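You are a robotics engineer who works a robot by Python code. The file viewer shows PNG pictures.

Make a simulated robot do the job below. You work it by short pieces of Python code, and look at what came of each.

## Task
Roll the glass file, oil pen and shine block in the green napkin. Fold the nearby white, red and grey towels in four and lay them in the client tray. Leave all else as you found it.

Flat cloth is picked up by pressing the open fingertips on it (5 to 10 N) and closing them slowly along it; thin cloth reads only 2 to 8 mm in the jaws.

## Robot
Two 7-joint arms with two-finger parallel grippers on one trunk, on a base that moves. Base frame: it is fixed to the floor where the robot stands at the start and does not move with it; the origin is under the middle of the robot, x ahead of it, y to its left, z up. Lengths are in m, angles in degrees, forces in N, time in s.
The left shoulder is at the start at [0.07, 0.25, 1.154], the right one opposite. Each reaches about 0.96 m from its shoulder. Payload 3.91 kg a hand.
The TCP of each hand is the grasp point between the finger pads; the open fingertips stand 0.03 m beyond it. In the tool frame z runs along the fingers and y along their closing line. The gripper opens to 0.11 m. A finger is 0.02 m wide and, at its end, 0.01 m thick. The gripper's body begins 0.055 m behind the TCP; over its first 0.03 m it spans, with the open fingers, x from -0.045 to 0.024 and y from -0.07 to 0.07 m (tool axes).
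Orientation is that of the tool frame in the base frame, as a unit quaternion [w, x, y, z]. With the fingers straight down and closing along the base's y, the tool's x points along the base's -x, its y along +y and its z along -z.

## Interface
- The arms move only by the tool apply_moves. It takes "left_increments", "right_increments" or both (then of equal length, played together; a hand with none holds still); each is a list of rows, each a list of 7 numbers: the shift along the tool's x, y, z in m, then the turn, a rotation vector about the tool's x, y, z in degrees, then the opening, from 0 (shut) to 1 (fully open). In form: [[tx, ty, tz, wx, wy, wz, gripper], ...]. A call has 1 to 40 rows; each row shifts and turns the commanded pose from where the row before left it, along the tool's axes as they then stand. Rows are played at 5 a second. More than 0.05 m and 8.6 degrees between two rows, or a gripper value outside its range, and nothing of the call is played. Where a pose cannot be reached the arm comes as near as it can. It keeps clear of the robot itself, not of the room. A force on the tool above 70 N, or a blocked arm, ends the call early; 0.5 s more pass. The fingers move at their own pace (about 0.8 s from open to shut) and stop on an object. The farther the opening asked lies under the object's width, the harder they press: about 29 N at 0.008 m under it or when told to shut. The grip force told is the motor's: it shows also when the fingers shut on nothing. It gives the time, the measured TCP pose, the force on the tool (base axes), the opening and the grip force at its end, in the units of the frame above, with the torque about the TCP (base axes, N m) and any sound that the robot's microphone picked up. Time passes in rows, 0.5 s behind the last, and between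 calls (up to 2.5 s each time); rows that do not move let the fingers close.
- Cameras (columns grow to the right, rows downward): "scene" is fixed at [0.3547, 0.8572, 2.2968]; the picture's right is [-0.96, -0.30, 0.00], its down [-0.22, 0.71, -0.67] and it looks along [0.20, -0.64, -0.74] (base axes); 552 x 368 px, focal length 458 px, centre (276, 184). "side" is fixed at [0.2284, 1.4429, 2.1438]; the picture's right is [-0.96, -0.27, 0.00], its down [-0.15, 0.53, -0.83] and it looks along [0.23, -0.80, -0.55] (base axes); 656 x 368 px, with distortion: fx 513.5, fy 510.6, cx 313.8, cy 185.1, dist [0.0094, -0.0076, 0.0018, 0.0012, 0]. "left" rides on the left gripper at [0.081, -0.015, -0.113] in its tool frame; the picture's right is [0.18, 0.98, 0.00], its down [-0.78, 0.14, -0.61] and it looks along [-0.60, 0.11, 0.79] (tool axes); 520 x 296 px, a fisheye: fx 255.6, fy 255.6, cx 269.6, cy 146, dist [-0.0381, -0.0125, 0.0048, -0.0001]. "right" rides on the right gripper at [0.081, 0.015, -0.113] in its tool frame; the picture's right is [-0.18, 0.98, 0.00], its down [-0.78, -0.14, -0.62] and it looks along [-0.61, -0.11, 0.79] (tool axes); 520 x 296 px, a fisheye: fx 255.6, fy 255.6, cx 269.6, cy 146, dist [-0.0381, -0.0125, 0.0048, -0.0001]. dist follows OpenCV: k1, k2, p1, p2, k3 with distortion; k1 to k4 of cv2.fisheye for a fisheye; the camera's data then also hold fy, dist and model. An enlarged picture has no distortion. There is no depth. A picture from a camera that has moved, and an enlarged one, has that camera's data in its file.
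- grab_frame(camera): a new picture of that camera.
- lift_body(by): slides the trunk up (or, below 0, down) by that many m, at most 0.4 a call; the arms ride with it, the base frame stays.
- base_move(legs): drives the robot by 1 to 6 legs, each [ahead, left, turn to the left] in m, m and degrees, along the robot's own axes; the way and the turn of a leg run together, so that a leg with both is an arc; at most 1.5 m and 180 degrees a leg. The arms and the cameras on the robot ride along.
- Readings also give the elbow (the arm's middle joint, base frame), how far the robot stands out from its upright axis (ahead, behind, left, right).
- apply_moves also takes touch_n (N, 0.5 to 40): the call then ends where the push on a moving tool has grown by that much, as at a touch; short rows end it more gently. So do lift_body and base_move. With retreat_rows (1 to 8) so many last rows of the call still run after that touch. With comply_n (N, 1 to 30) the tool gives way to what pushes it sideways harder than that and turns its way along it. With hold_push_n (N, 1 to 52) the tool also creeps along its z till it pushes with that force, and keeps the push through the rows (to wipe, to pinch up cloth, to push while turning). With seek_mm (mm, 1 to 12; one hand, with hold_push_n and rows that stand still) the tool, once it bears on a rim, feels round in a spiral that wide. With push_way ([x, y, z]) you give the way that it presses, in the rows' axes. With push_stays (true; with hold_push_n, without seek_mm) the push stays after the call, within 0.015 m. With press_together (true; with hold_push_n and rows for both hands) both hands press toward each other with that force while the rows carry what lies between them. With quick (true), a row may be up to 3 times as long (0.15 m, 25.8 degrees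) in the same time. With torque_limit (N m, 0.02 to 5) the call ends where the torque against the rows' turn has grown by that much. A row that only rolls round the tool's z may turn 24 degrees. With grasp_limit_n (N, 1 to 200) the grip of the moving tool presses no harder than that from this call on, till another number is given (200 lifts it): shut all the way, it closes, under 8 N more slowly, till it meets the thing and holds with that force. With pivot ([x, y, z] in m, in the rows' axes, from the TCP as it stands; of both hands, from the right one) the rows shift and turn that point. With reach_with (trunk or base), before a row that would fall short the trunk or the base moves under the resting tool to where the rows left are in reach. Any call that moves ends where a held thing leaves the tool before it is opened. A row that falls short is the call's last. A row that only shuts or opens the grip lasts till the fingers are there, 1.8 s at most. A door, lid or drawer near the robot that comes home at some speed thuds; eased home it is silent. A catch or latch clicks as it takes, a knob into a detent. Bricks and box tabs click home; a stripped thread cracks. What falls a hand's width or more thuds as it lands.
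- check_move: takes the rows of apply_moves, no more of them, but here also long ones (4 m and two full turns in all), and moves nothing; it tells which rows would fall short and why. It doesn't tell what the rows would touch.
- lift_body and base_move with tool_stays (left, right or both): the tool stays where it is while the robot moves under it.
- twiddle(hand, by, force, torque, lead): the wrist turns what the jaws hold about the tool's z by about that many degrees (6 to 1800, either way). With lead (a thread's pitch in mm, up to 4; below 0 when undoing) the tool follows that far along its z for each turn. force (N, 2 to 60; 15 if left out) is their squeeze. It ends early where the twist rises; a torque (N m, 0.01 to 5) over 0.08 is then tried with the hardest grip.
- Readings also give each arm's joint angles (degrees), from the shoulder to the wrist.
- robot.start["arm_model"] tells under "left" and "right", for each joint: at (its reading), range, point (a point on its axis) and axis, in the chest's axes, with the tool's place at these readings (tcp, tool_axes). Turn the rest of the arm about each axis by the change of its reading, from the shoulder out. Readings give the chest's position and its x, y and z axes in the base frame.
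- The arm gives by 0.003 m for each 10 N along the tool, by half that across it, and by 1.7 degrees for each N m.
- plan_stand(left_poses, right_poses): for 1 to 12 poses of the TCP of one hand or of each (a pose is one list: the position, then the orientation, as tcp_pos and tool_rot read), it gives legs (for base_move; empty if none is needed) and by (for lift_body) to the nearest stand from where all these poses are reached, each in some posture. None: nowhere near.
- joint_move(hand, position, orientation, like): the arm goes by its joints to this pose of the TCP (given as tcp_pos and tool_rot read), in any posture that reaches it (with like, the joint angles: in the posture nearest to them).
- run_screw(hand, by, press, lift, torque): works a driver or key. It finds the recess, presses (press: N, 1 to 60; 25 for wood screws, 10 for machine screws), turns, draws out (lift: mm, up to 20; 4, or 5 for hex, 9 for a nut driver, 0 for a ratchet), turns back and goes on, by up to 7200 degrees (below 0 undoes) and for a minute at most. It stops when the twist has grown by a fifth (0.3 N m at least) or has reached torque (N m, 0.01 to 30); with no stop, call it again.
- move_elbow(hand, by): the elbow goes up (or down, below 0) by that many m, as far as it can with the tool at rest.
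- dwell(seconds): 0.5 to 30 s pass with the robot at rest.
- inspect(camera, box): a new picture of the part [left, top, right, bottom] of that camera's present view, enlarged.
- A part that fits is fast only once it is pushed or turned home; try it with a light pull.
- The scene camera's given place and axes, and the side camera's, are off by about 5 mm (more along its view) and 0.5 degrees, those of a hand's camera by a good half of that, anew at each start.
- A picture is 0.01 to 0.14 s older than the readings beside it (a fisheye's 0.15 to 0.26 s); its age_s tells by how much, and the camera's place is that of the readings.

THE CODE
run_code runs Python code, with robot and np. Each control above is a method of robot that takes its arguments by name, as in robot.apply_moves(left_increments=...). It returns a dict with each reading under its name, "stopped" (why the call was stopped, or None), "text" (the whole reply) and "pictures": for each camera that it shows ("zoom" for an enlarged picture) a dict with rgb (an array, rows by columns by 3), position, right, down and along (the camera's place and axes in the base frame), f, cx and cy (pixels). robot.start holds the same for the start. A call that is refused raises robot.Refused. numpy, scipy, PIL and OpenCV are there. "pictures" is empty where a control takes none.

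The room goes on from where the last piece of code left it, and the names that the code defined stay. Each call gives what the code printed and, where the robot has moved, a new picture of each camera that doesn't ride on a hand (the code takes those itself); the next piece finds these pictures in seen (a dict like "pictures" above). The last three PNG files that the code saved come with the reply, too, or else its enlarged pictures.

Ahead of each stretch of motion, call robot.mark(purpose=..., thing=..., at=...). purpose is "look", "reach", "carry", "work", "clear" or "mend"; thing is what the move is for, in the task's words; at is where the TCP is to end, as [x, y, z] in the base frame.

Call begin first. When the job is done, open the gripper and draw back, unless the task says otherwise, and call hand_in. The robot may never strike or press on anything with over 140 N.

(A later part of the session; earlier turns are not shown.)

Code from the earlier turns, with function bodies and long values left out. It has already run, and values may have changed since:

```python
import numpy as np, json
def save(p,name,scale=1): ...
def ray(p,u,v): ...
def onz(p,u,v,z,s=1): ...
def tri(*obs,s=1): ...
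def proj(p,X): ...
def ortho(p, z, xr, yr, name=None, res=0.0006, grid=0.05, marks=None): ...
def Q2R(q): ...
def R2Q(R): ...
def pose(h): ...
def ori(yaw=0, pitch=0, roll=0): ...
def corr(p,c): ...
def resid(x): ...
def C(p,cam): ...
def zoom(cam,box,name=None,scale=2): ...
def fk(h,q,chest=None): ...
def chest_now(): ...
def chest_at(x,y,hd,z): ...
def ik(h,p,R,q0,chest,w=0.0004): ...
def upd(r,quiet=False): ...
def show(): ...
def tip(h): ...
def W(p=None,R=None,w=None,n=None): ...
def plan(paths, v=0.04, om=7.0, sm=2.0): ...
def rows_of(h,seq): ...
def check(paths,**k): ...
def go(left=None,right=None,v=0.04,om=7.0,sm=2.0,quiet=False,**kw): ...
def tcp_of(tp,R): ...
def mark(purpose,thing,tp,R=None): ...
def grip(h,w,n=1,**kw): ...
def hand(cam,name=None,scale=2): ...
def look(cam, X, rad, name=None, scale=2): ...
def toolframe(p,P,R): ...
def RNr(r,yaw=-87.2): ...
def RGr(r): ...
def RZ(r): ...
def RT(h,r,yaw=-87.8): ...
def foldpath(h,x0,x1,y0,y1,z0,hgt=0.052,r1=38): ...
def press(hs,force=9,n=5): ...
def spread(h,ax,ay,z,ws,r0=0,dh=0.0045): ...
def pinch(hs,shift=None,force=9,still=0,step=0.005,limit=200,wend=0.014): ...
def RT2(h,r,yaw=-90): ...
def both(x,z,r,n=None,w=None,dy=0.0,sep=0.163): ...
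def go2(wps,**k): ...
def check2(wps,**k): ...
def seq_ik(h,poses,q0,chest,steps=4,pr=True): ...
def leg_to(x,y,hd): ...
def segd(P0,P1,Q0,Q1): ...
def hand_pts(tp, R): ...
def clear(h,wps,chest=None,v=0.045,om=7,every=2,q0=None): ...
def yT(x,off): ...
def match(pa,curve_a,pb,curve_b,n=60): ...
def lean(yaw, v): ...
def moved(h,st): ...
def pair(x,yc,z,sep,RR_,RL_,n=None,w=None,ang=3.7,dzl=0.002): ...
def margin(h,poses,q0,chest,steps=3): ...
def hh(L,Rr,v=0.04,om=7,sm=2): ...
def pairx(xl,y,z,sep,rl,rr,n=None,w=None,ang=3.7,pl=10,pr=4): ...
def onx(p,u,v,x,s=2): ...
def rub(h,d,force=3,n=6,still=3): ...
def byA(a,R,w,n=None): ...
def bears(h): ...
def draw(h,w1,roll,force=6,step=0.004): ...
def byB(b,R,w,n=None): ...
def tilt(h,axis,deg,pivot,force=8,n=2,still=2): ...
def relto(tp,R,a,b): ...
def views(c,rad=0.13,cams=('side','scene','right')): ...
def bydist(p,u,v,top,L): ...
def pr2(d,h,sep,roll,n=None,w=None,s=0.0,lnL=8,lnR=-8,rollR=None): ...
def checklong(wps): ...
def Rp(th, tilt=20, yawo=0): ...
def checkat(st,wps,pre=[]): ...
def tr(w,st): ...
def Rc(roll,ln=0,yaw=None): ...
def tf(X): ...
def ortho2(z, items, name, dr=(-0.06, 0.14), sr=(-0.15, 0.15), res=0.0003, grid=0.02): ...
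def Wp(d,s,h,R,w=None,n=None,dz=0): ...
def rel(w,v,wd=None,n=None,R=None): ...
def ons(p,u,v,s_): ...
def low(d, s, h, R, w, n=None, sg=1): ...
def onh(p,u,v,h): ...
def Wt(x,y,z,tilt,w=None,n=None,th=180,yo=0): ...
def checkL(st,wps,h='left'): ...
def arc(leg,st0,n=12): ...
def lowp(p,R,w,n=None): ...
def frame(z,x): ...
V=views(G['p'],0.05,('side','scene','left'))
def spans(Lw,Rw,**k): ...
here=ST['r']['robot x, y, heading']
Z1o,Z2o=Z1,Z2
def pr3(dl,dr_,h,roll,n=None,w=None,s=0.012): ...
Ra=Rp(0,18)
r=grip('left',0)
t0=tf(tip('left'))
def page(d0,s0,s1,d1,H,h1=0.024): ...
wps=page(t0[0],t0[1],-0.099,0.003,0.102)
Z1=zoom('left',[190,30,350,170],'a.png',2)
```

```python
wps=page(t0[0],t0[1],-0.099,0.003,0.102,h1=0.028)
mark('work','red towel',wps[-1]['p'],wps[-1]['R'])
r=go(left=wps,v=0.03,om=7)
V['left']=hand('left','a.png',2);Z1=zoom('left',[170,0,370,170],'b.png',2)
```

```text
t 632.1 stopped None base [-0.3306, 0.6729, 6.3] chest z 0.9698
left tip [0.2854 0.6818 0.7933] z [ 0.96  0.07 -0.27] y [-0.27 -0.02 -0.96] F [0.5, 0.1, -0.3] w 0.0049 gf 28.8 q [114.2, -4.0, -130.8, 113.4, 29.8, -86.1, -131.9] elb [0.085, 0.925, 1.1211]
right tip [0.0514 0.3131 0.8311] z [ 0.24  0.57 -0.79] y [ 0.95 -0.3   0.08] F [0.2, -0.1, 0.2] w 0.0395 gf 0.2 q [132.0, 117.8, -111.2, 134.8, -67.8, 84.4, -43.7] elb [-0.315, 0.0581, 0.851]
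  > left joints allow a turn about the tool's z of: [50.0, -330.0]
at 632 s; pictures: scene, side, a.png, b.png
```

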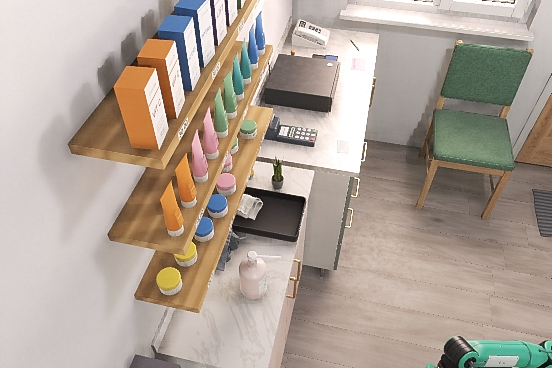

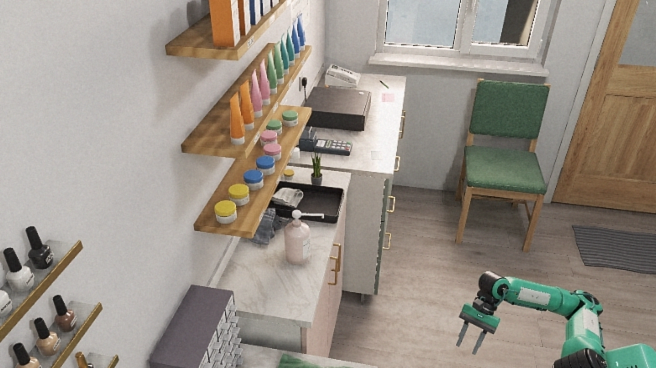

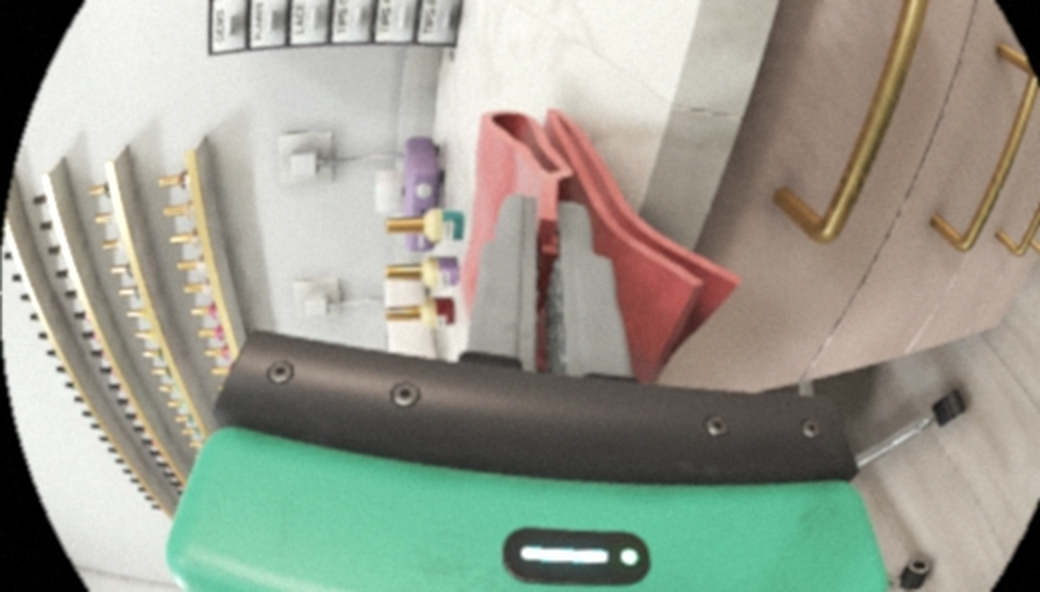

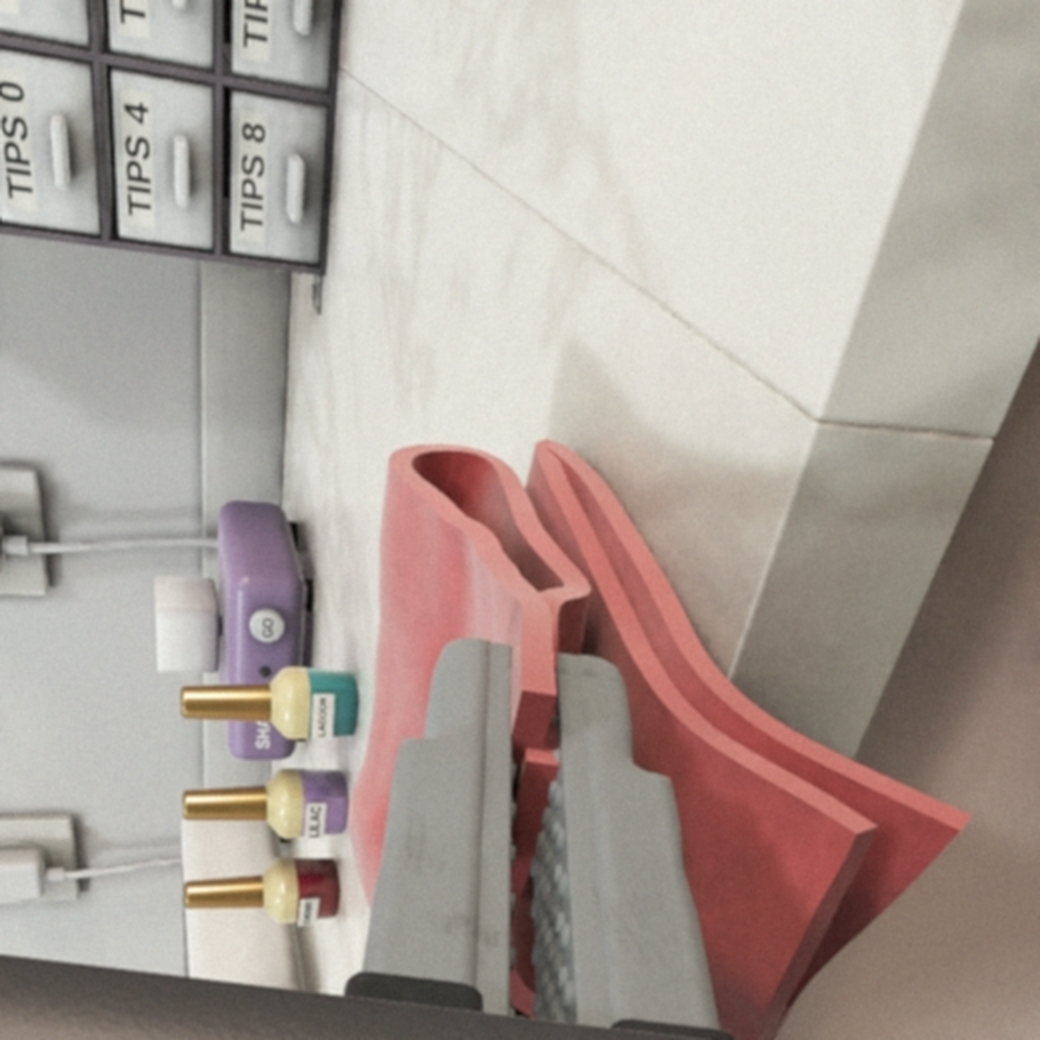

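```python
print('camera',tf(Z1['position']),'tip',tf(tip('left')))
e=onh(Z1,735,678,0.0005);print('lower half at the edge',e,'seam at edge',onh(Z1,818,421,0))
for s_ in (e[1],e[1]+0.004):
    print(s_,'corner 1',ons(Z1,963,822,s_),'corner 2',ons(Z1,868,830,s_+0.003),'far fold',ons(Z1,545,440,s_-0.006))
pL,RL=pose('left')
print('held: far loop',[ons(Z1,430,446,s_) for s_ in(-0.11,-0.12)],'corner',ons(Z1,538,693,-0.115),ons(Z1,540,750,-0.110))
```

```text
camera [-0.1312 -0.1795  0.0821] tip [ 0.0017 -0.0986  0.0288]
lower half at the edge [-0.0098 -0.1092  0.0005] seam at edge [-0.0075 -0.1455  0.    ]
-0.1092 corner 1 [-0.0446 -0.1092 -0.0162] corner 2 [-0.042  -0.1062 -0.0047] far fold [ 0.069  -0.1152  0.0073]
-0.1052 corner 1 [-0.0396 -0.1052 -0.0218] corner 2 [-0.0371 -0.1022 -0.0094] far fold [ 0.0815 -0.1112  0.0027]
held: far loop [array([ 0.0748, -0.11  ,  0.0283]), array([ 0.0452, -0.12  ,  0.036 ])] corner [-0.0246 -0.115   0.0368] [-0.0296 -0.11    0.037 ]
at 632 s; pictures: none, as the robot has not moved
```

```python
Ra=Rp(180,14)
mark('work','red towel',Wp(-0.005,-0.094,0.027,Ra)['p'],Ra)
wps=[Wp(-0.005,-0.094,0.0275,Ra,None,2),low(-0.0055,-0.094,0.025,Ra,0.022,2,sg=-1),low(-0.0055,-0.134,0.023,Ra,0.03,4,sg=-1),low(-0.008,-0.14,-0.005,Ra,0.05,3,sg=-1)]
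print([tf(w['p']) for w in wps]);check({'left':wps},v=0.02,sm=1)
r=go(left=wps,v=0.02,sm=1)
ZA=Z1;V['left']=hand('left','a.png',2);Z1=zoom('left',[170,0,370,170],'b.png',2)
```

```text
[array([-0.005 , -0.094 ,  0.0275]), array([-0.0028, -0.094 ,  0.0357]), array([-0.0019, -0.134 ,  0.0376]), array([-0.002 , -0.14  ,  0.0193])]
12 rows: every row is in reach
t 635.0 stopped None base [-0.3306, 0.6729, 6.3] chest z 0.9708
left tip [0.285  0.6409 0.7833] z [ 0.97  0.07 -0.24] y [-0.24 -0.01 -0.97] F [1.1, -0.1, 0.3] w 0.0503 gf 0.1 q [109.0, -7.7, -127.6, 108.2, 28.5, -90.2, -135.6] elb [0.0959, 0.9001, 1.0881]
right tip [0.0516 0.3134 0.8312] z [ 0.24  0.57 -0.79] y [ 0.95 -0.3   0.08] F [0.3, 0.0, 0.3] w 0.0395 gf 0.0 q [131.9, 117.9, -111.3, 134.9, -67.9, 84.3, -43.8] elb [-0.3149, 0.0591, 0.8519]
  > left joints allow a turn about the tool's z of: [50.0, -310.0]
at 635 s; pictures: scene, side, a.png, b.png
```

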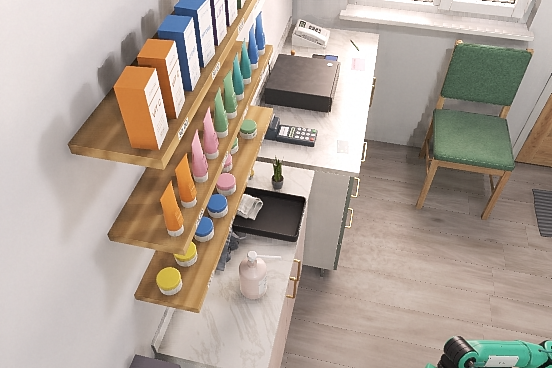

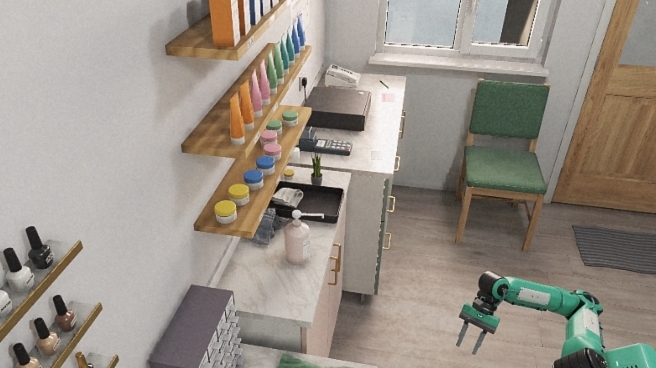

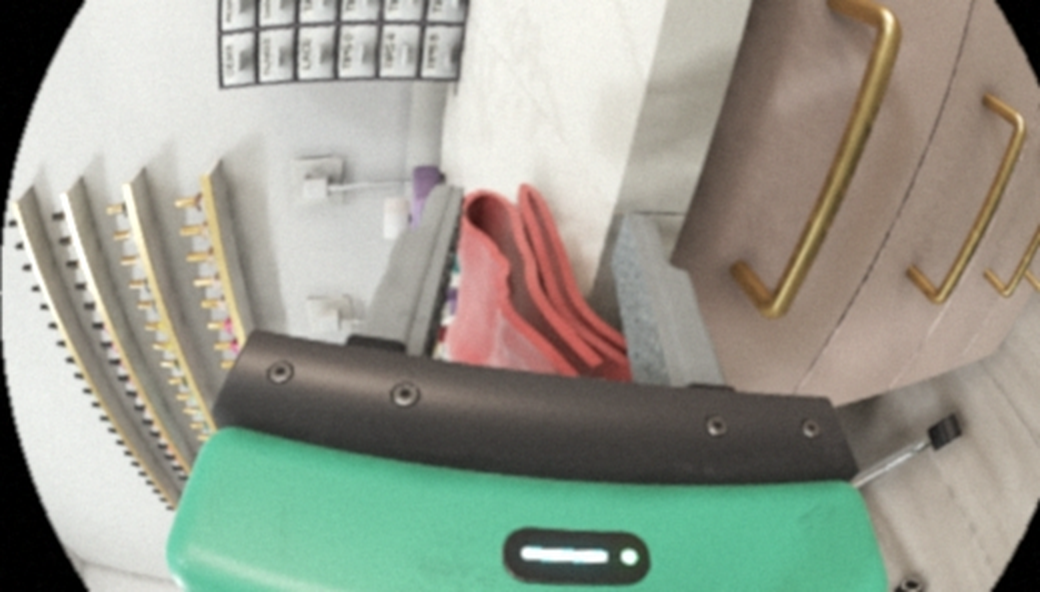

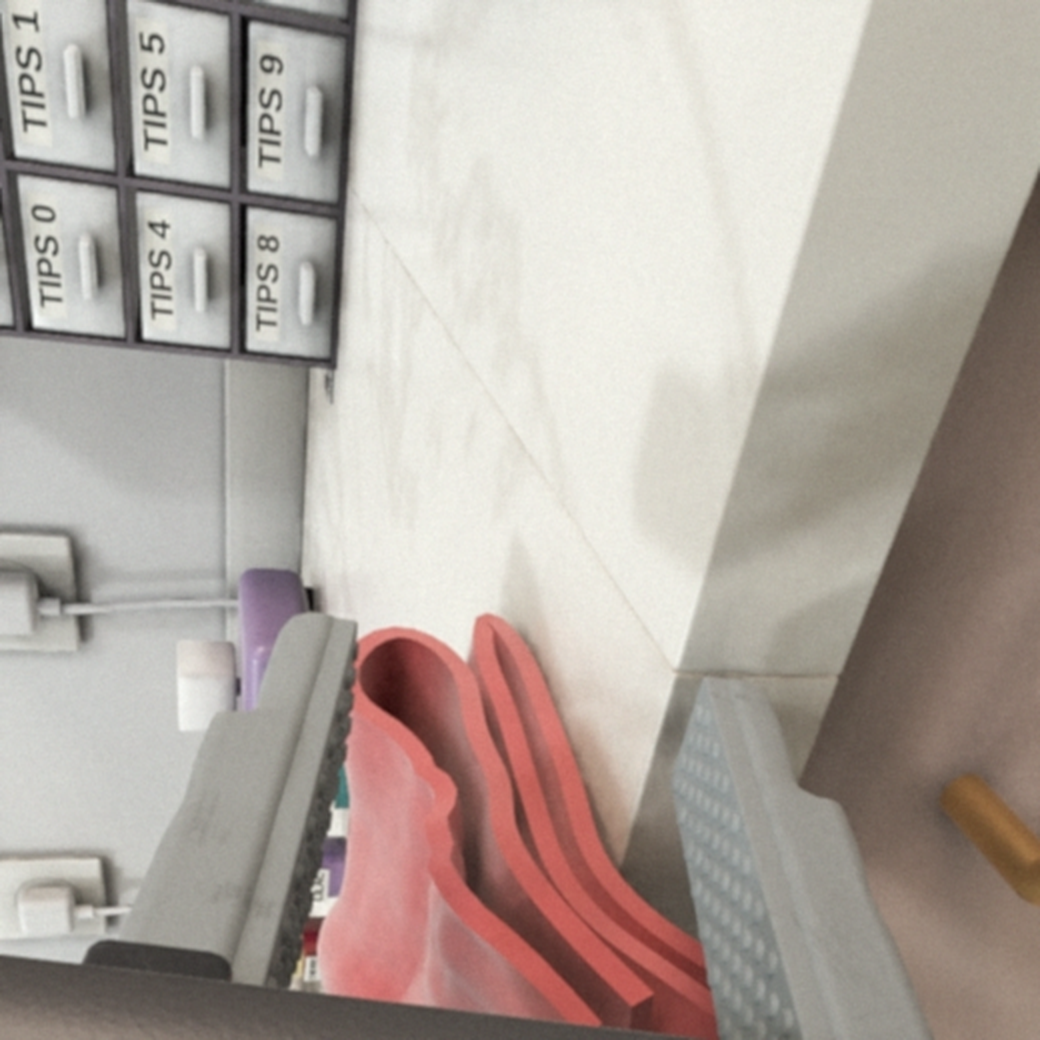

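```python
e=onh(Z1,622,868,0.0045);print('lower half at edge',e,'seam',onh(Z1,675,671,0.004),'layer 2 corner',[ons(Z1,642,998,s_) for s_ in (-0.10,-0.105,-0.11)])
wps=[low(-0.008,-0.138,-0.036,Ra,0.07,2,sg=-1),low(-0.007,-0.070,-0.036,Ra,0.07,4,sg=-1),low(-0.006,-0.070,-0.010,Ra,0.046,3,sg=-1)]
check({'left':wps},v=0.02,sm=1)
mark('reach','red towel',wps[-1]['p'],Ra)
r=go(left=wps,v=0.02,sm=1)
ZB=Z1;V['left']=hand('left','a.png',2);Z1=zoom('left',[170,0,370,170],'b.png',2)
```

```text
lower half at edge [-0.0222 -0.1222  0.0045] seam [-0.0195 -0.1546  0.004 ] layer 2 corner [array([-0.0285, -0.1   , -0.0024]), array([-0.033 , -0.105 ,  0.0005]), array([-0.0374, -0.11  ,  0.0034])]
10 rows: every row is in reach
t 637.3 stopped None base [-0.3306, 0.6729, 6.3] chest z 0.9707
left tip [0.2813 0.71   0.7769] z [ 0.97  0.07 -0.24] y [-0.24 -0.02 -0.97] F [0.8, -0.3, 0.2] w 0.0463 gf 0.1 q [110.6, -0.4, -132.5, 115.7, 23.4, -89.6, -131.5] elb [0.0932, 0.9519, 1.0991]
right tip [0.0513 0.313  0.8311] z [ 0.24  0.57 -0.79] y [ 0.95 -0.3   0.08] F [0.3, -0.1, 0.4] w 0.0395 gf 0.1 q [131.9, 117.9, -111.3, 134.8, -67.9, 84.3, -43.9] elb [-0.3149, 0.0591, 0.8519]
  > left joints allow a turn about the tool's z of: [60.0, -350.0]
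at 637 s; pictures: scene, side, a.png, b.png
```

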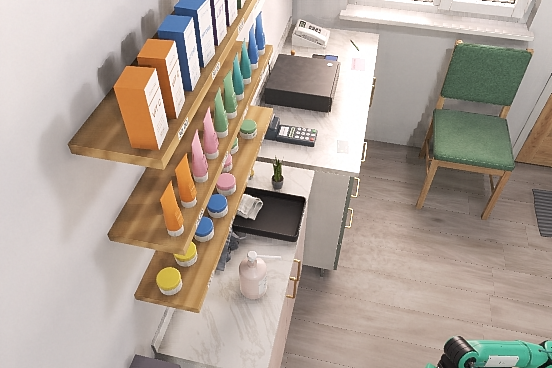

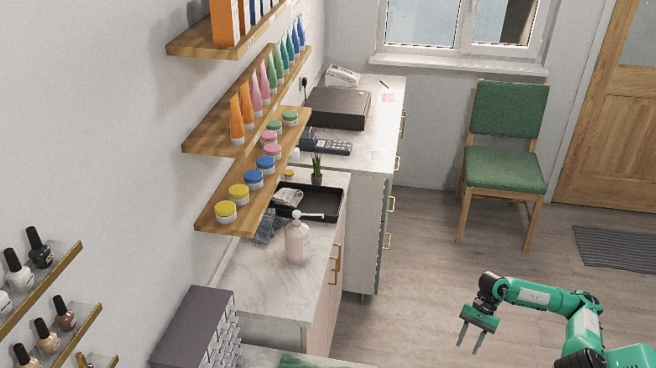

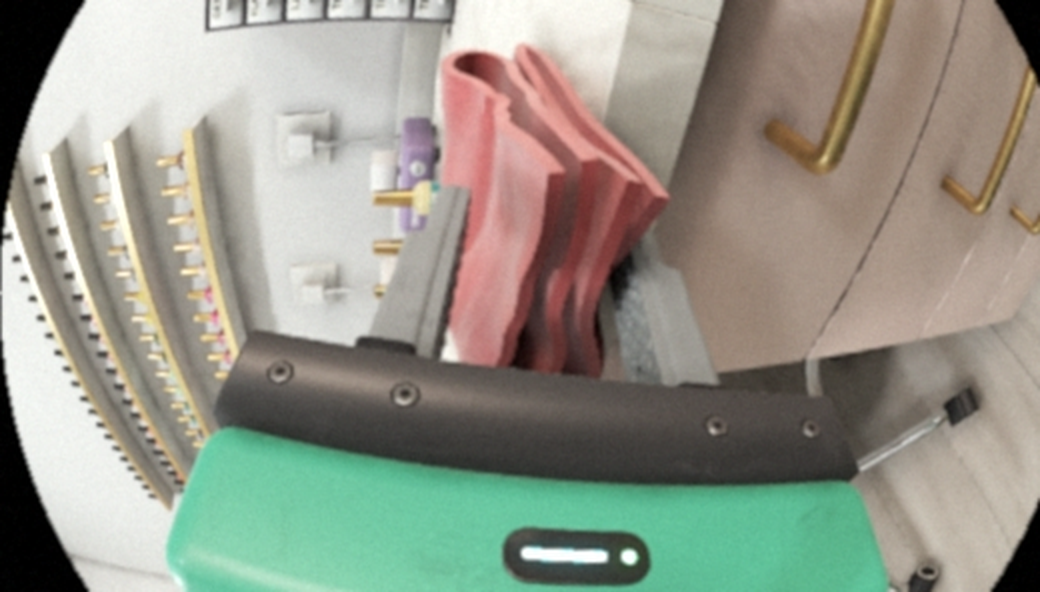

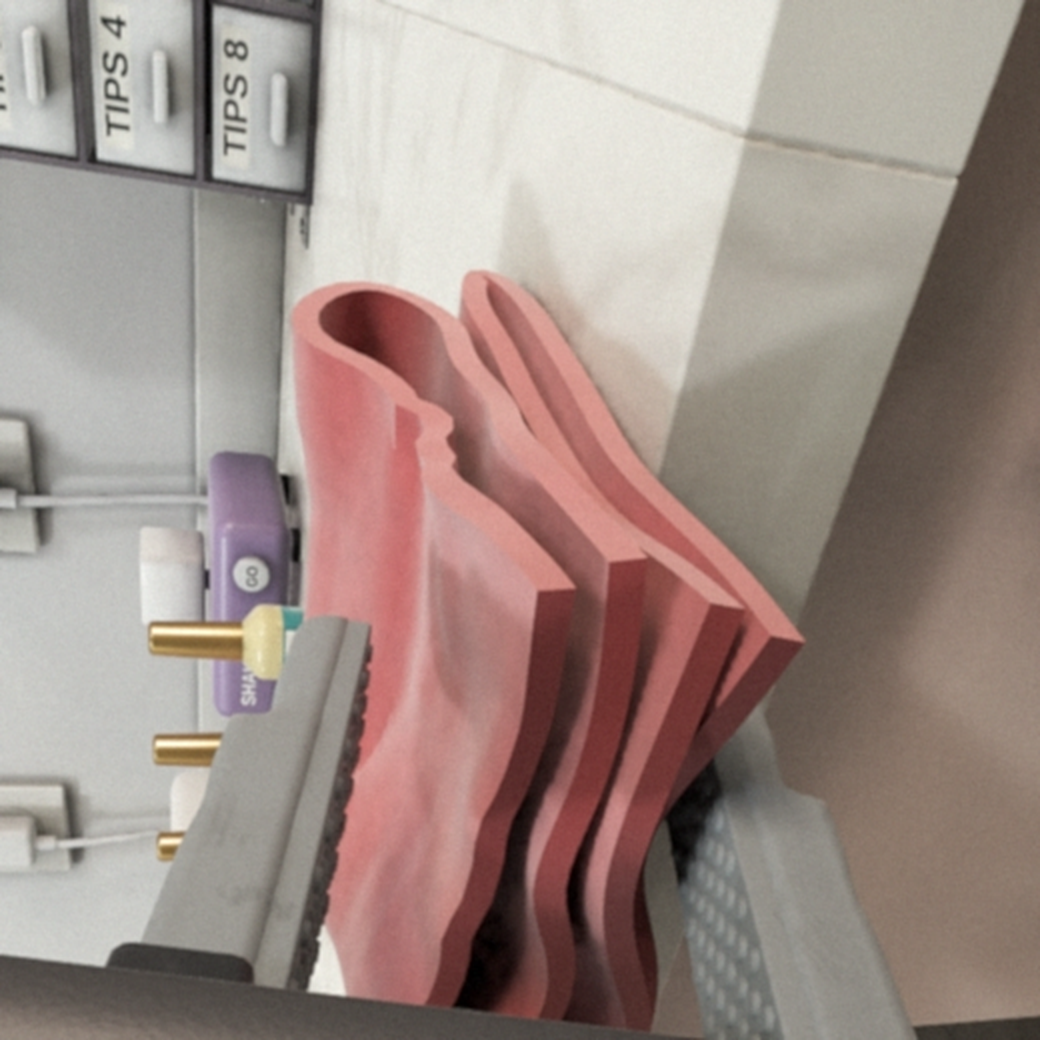

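```python
r=grip('left',0)
Z1=zoom('left',[170,0,370,170],'a.png',2)
print(tf(tip('left')))
T4=(-0.05,-0.28,-4.6,1.19)
# pose over the tray, and where that is at this stand after the trunk is up
w=W((0.66,-0.232,1.03),Rp(0,32));p_,R_=relto(w['p'],w['R'],T4,here);print('tray pose here',p_,tf(p_),R_.apply([0,0,1]))
w=W((0.47,-0.232,1.04),Rp(0,32));p_,R_=relto(w['p'],w['R'],T4,here);print('carry pose here',p_,tf(p_),R_.apply([0,0,1]))
print(np.round(arc(leg_to(*T4[:3]),here),3))
```

```text
t 638.0 stopped None base [-0.3306, 0.6729, 6.3] chest z 0.9707
left tip [0.2808 0.7099 0.7769] z [ 0.97  0.07 -0.24] y [-0.24 -0.02 -0.97] F [0.8, -0.4, 0.3] w 0.0103 gf 28.6 q [110.6, -0.4, -132.5, 115.8, 23.6, -89.6, -131.6] elb [0.0932, 0.9519, 1.0991]
right tip [0.0514 0.3131 0.8311] z [ 0.24  0.57 -0.79] y [ 0.95 -0.3   0.08] F [0.3, -0.1, 0.3] w 0.0395 gf 0.0 q [131.9, 117.9, -111.3, 134.8, -67.9, 84.3, -43.9] elb [-0.3149, 0.0591, 0.8519]
  > left joints allow a turn about the tool's z of: [60.0, -350.0]
[-0.001  -0.0702  0.0124]
tray pose here [0.3575 0.8542 1.03  ] [0.0854 0.0685 0.2655] [ 0.8199  0.2166 -0.5299]
carry pose here [0.1709 0.8183 1.04  ] [-0.1032  0.0454  0.2755] [ 0.8199  0.2166 -0.5299]
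[[-0.331  0.673  6.3  ]
 [-0.3    0.596  5.392]
 [-0.271  0.518  4.483]
 [-0.244  0.44   3.575]
 [-0.217  0.361  2.667]
 [-0.192  0.282  1.758]
 [-0.168  0.203  0.85 ]
 [-0.145  0.123 -0.058]
 [-0.123  0.043 -0.967]
 [-0.103 -0.037 -1.875]
 [-0.084 -0.118 -2.783]
 [-0.066 -0.199 -3.692]
 [-0.05  -0.28  -4.6  ]]
at 638 s; pictures: scene, side, a.png
```

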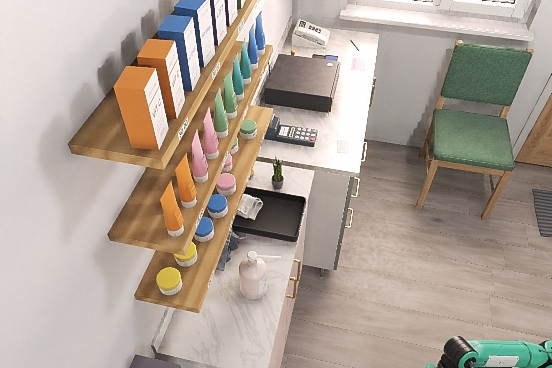

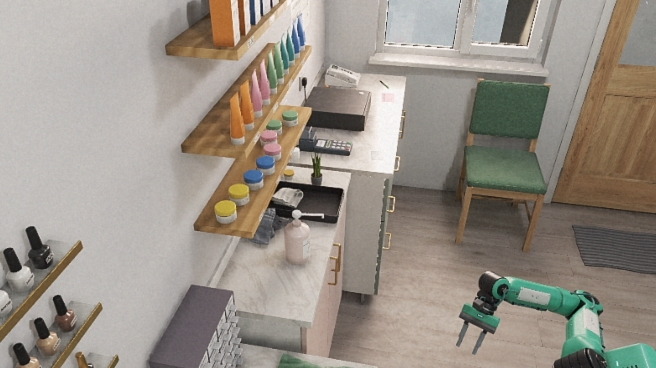

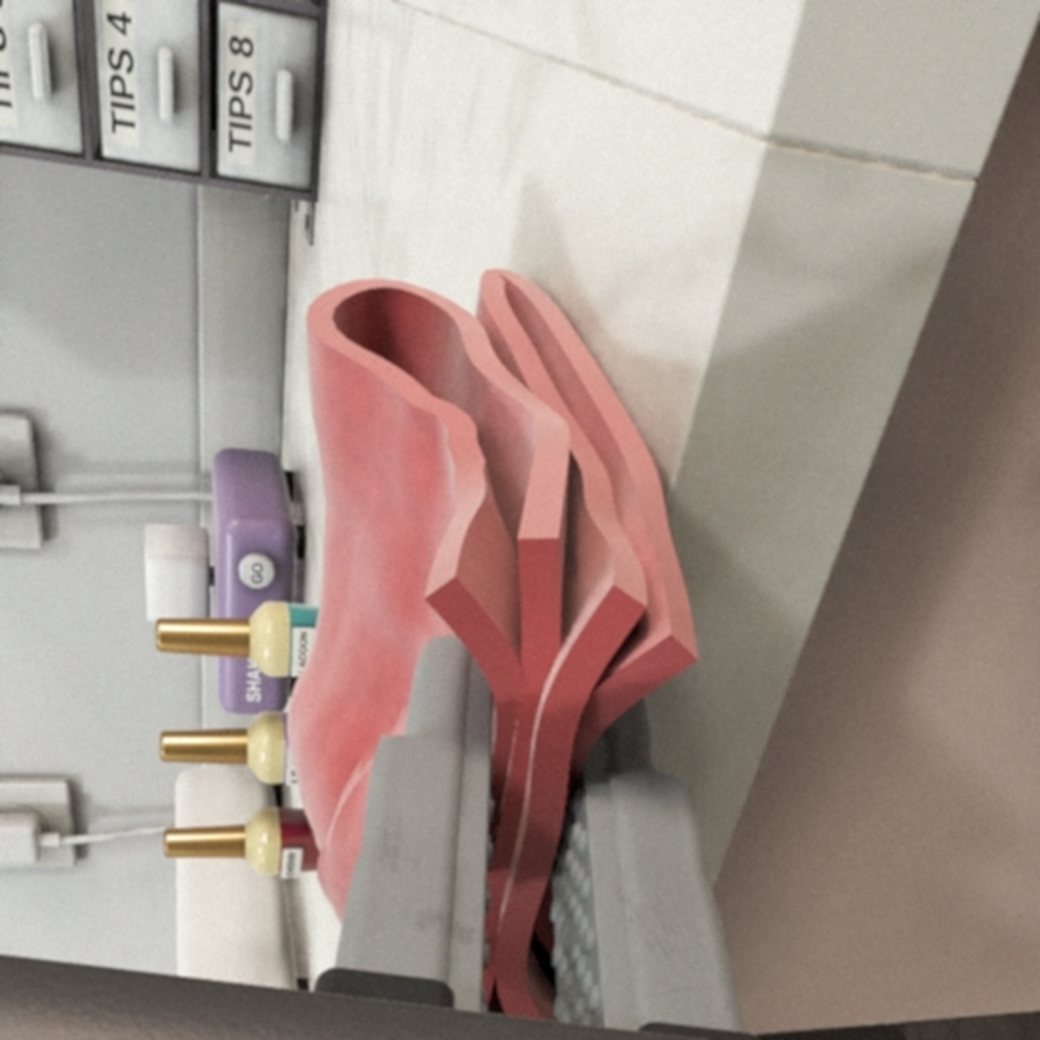

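```python
w=W((0.52,-0.232,1.04),Rp(0,32));pc,Rc_=relto(w['p'],w['R'],T4,here);yo=here[2]-T4[2]
mark('carry','red towel',(0.64,-0.236,0.92),Rp(0,30))
r=robot.lift_body(by=0.22);upd(r,True);print(r['stopped'],r['left_gripper_width'])
t0=tip('left')
wps=[W(t0*0.67+pc*0.33,Rp(120,26,yo*0.33)),W(t0*0.33+pc*0.67,Rp(60,34,yo*0.67)),W(pc,Rc_)]
c_=check({'left':wps});clear('left',wps)
if 'every row' in c_['text']:
    r=go(left=wps,om=7)
    V['left']=hand('left','a.png',2)
```

```text
None 0.0103
29 rows: every row is in reach
end q [  68.   29.  -74.  131.   17. -112.   -5.] joint margin 3.0
   nozzle (np.float64(0.64), 'hand', 0, array([0.095, 0.953, 1.316]))
   lotion (np.float64(0.656), 'hand', 0, array([0.095, 0.953, 1.316]))
   shelf (np.float64(0.557), 'hand', 0, array([0.095, 0.953, 1.316]))
   plant (np.float64(1.092), 'hand', 0, array([0.095, 0.953, 1.316]))
   roll (np.float64(0.289), 'hand', 0, array([0.095, 0.953, 1.316]))
   counter (np.float64(0.417), 'hand', 0, array([0.095, 0.953, 1.316]))
   chest (np.float64(0.401), 'hand', 0, array([0.095, 0.953, 1.316]))
   rim (np.float64(0.828), 'hand', 0, array([0.095, 0.953, 1.316]))
t 647.7 stopped None base [-0.3306, 0.6729, 6.3] chest z 1.1909
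left tip [0.22   0.8283 1.0402] z [ 0.83  0.21 -0.52] y [0.51 0.13 0.85] F [0.9, -0.1, -0.2] w 0.0099 gf 29.1 q [67.3, 28.9, -74.1, 131.4, 15.7, -112.0, -6.0] elb [0.028, 1.1401, 1.0579]
right tip [0.0512 0.3124 1.0511] z [ 0.24  0.57 -0.79] y [ 0.95 -0.3   0.08] F [0.3, -0.3, 0.2] w 0.0395 gf 0.0 q [131.5, 118.0, -111.1, 134.8, -67.8, 84.2, -44.1] elb [-0.317, 0.0589, 1.073]
  > left joints allow a turn about the tool's z of: [230.0, -190.0]
at 648 s; pictures: scene, side, a.png
```

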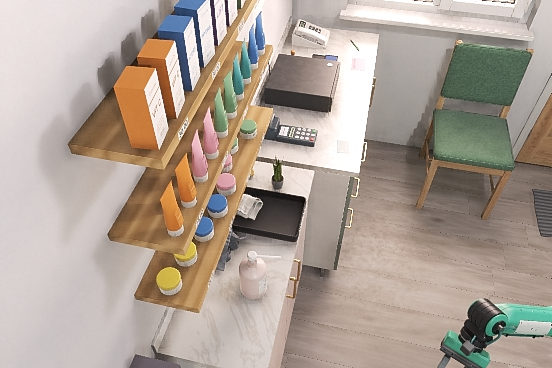

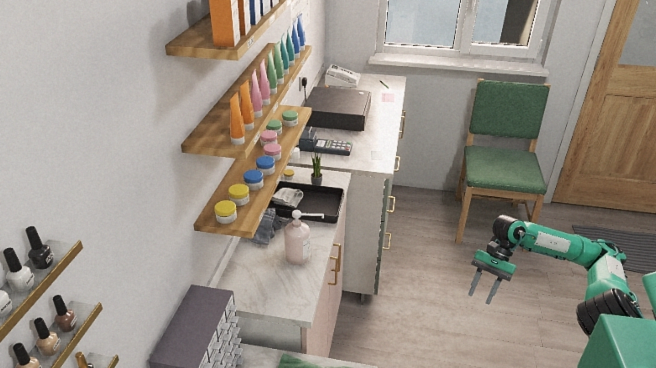

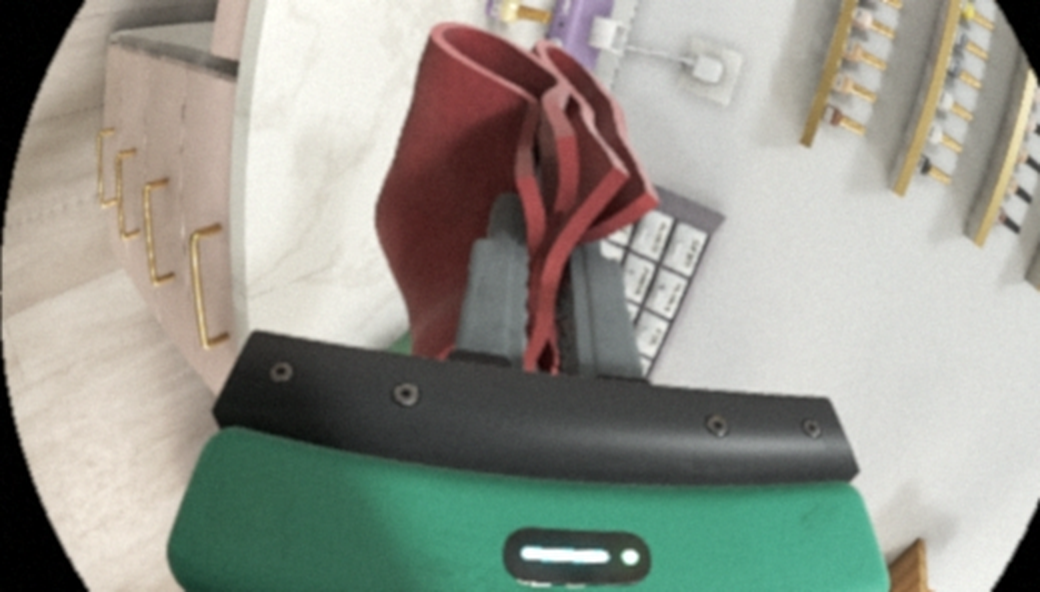

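```python
r=robot.base_move(legs=[leg_to(*T4[:3])]);upd(r,True);print(r['stopped'],r['robot x, y, heading']);here=r['robot x, y, heading']
if not r['stopped']:
    wps=[W((0.62,-0.234,1.04),Rp(0,30)),W((0.665,-0.234,1.005),Rp(0,26))]
    check({'left':wps});r=go(left=wps,v=0.035)
V=views(np.array([0.70,-0.25,0.94]),0.11,('side','scene'));V['left']=hand('left','c.png',2)
```

```text
None [-0.0507, -0.2728, -5.2]
7 rows: every row is in reach
t 655.6 stopped None base [-0.0507, -0.2728, -5.2] chest z 1.1912
left tip [ 0.665  -0.2338  1.0047] z [ 0.89  0.06 -0.44] y [0.44 0.03 0.9 ] F [0.7, 0.2, -0.4] w 0.0099 gf 29.0 q [67.0, 29.4, -75.8, 108.5, 8.4, -88.8, -9.6] elb [0.3869, 0.1129, 1.056]
right tip [ 0.2473 -0.7053  1.0512] z [ 0.35  0.51 -0.79] y [ 0.87 -0.48  0.08] F [0.0, -0.1, 0.0] w 0.0395 gf 0.0 q [131.5, 118.1, -111.0, 134.8, -67.8, 84.3, -44.1] elb [-0.164, -0.8809, 1.0722]
  > left joints allow a turn about the tool's z of: [220.0, -200.0]
at 656 s; pictures: scene, side, a.png, b.png, c.png
```

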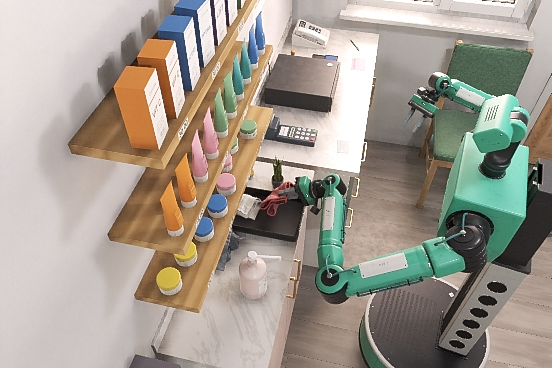

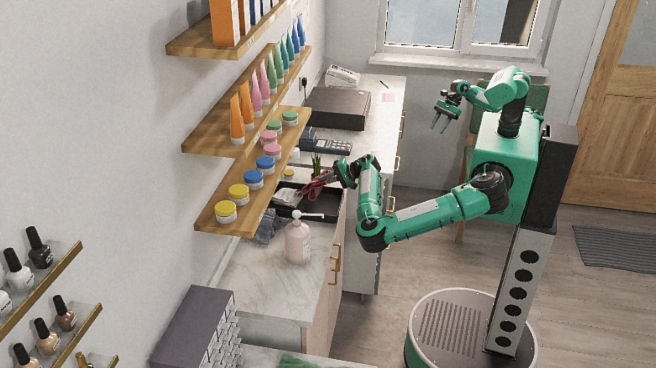

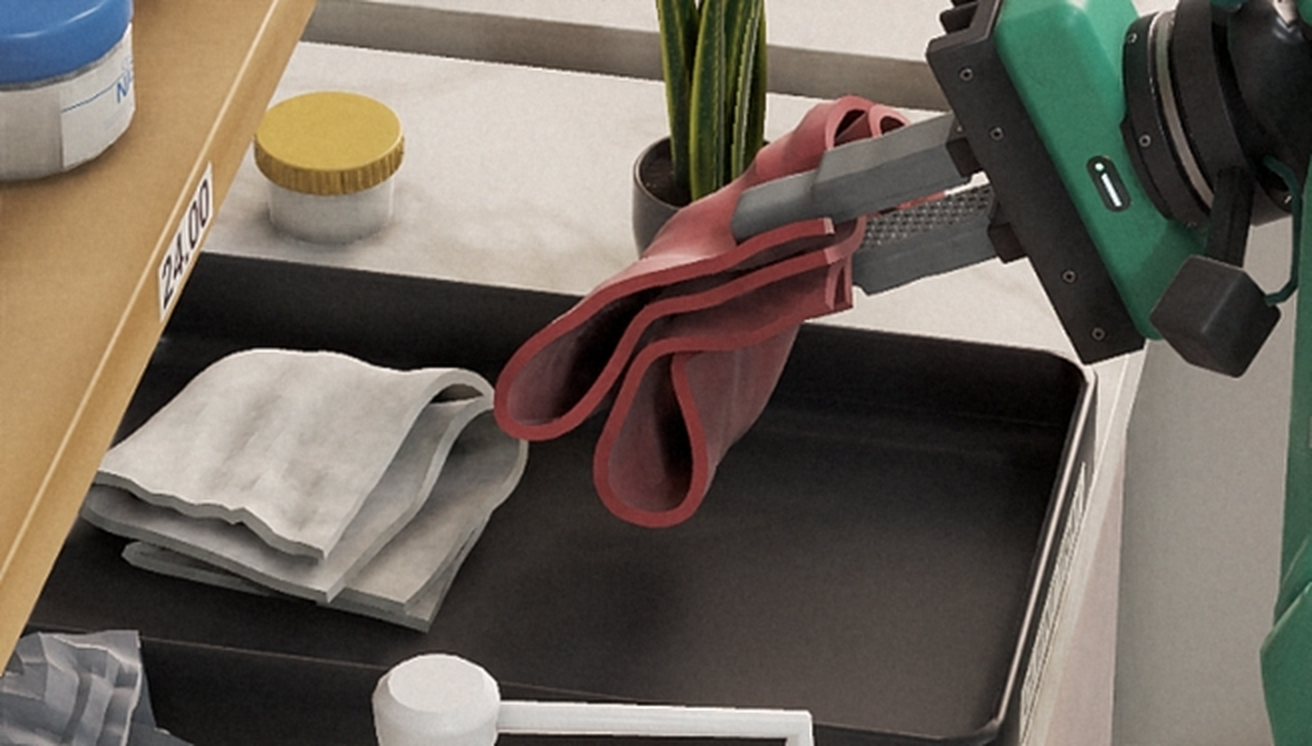

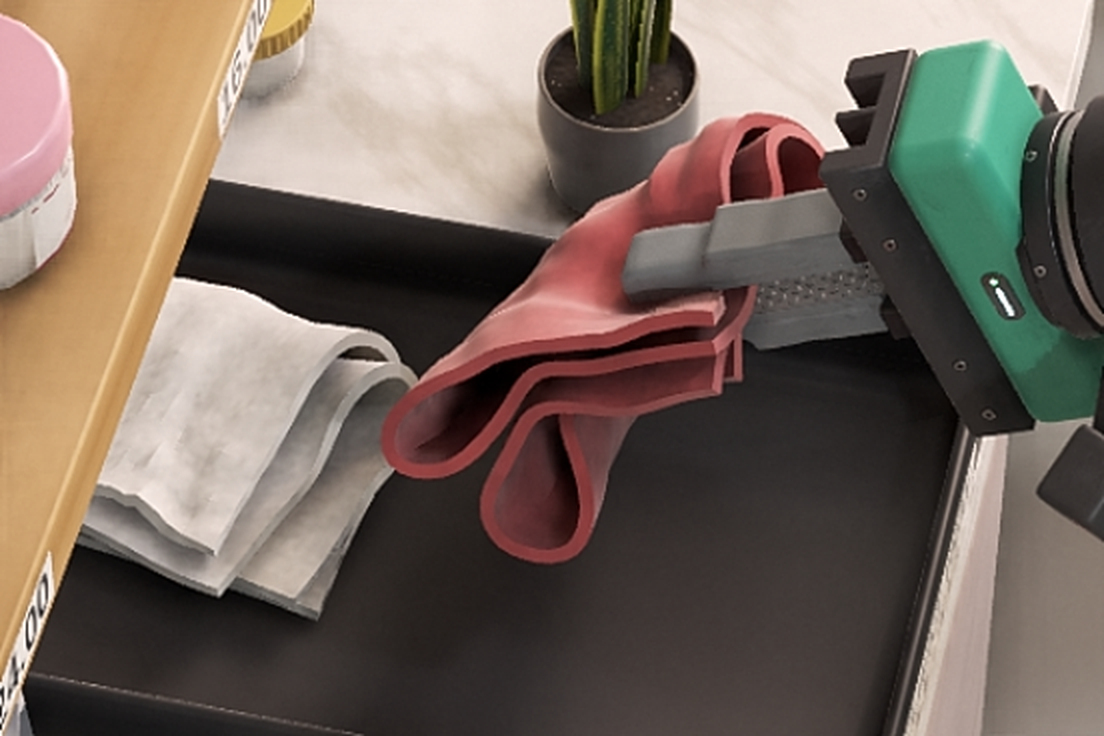

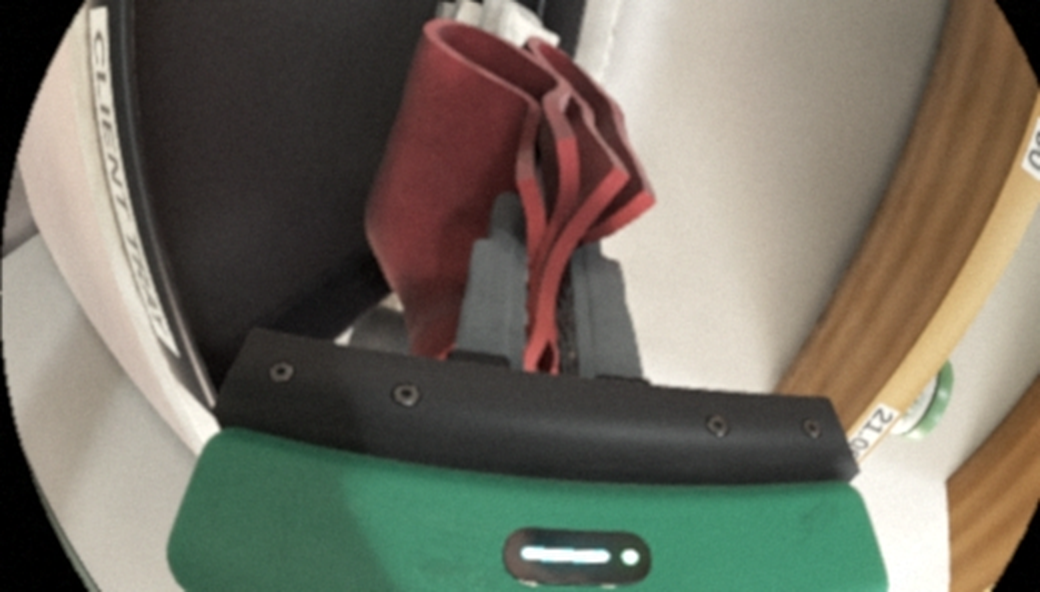

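```python
t0=tip('left')
for nm,ob in (('lower loop bottom',((V['side'],650,527),(V['scene'],545,563),(V['left'],440,20))),('upper loop end',((V['side'],503,425),(V['scene'],392,467),(V['left'],538,38))),('top corner',((V['side'],833,222),(V['scene'],722,300),(V['left'],655,200))),('second fold, top of the rim',((V['side'],852,97),(V['scene'],752,113)))):
    X=tri(*ob,s=2);print(nm,X,'from tip',X[0]-t0)
print('white near corner',tri((V['side'],428,630),(V['scene'],318,618),s=2),'white loop',tri((V['side'],528,452),(V['scene'],418,380),s=2))
print('right rim',[onz(V['side'],u,v,0.919,2) for u,v in((600,297),(1000,345))],[onz(V['scene'],u,v,0.919,2) for u,v in((220,180),(550,238))])
```

```text
lower loop bottom (array([ 0.6838, -0.1801,  0.9396]), [0.0014, 0.0016, 0.0011]) from tip [ 0.0187  0.0536 -0.0651]
upper loop end (array([ 0.7305, -0.1851,  0.9611]), [0.0013, 0.0003, 0.0011]) from tip [ 0.0655  0.0487 -0.0436]
top corner (array([ 0.638 , -0.205 ,  1.0401]), [0.0022, 0.0025, 0.0009]) from tip [-0.027   0.0288  0.0354]
second fold, top of the rim (array([ 0.6551, -0.2969,  1.0211]), [0.0005, 0.0005]) from tip [-0.0099 -0.0632  0.0164]
white near corner (array([ 0.7538, -0.1803,  0.887 ]), [0.0, 0.0]) white loop (array([ 0.754 , -0.2808,  0.8842]), [0.0012, 0.0012])
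right rim [array([ 0.7408, -0.3201,  0.919 ]), array([ 0.6149, -0.3283,  0.919 ])] [array([ 0.8302, -0.3126,  0.919 ]), array([ 0.7241, -0.3198,  0.919 ])]
at 656 s; pictures: none, as the robot has not moved
```

```python
wps=[W((0.697,-0.244,0.985),Rp(0,35)),W((0.700,-0.245,0.952),Rp(0,36)),W((0.672,-0.243,0.938),Rp(0,36)),W((0.648,-0.241,0.928),Rp(0,34)),W((0.632,-0.240,0.922),Rp(0,31))]
check({'left':wps},v=0.015);clear('left',wps,v=0.015,every=1)
mark('carry','red towel',wps[-1]['p'],wps[-1]['R'])
r=go(left=wps,v=0.015,sm=1.5)
V=views(np.array([0.68,-0.25,0.91]),0.10,('side','scene'));V['left']=hand('left','c.png',2)
```

```text
12 rows: every row is in reach
end q [ 61.  29. -79. 108.   6. -88.  -6.] joint margin 27.0
   nozzle (np.float64(0.097), 'fore', 3, array([0.395, 0.091, 1.058]))
   lotion (np.float64(0.167), 'fore', 4, array([0.393, 0.089, 1.053]))
   shelf (np.float64(0.133), 'hand', 3, array([0.395, 0.091, 1.058]))
   plant (np.float64(0.083), 'hand', 5, array([0.391, 0.089, 1.046]))
   roll (np.float64(0.363), 'upper', 11, array([0.37, 0.11, 1.02]))
   counter (np.float64(0.049), 'hand', 11, array([0.37, 0.11, 1.02]))
   chest (np.float64(0.421), 'upper', 0, array([0.387, 0.109, 1.057]))
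   rim (np.float64(0.014), 'hand', 11, array([0.37, 0.11, 1.02]))
t 658.6 stopped None base [-0.0506, -0.2728, -5.2] chest z 1.1913
left tip [ 0.6325 -0.24    0.9217] z [ 0.85  0.06 -0.52] y [0.52 0.03 0.86] F [0.8, -0.3, -0.3] w 0.0099 gf 29.3 q [60.6, 29.0, -79.0, 108.6, 5.8, -88.2, -6.1] elb [0.3701, 0.1119, 1.0179]
right tip [ 0.2473 -0.7052  1.0512] z [ 0.35  0.51 -0.79] y [ 0.87 -0.48  0.08] F [0.1, -0.1, 0.0] w 0.0395 gf 0.0 q [131.5, 118.0, -111.0, 134.8, -67.8, 84.2, -44.1] elb [-0.164, -0.8809, 1.0722]
  > left joints allow a turn about the tool's z of: [220.0, -200.0]
at 659 s; pictures: scene, side, a.png, b.png, c.png
```

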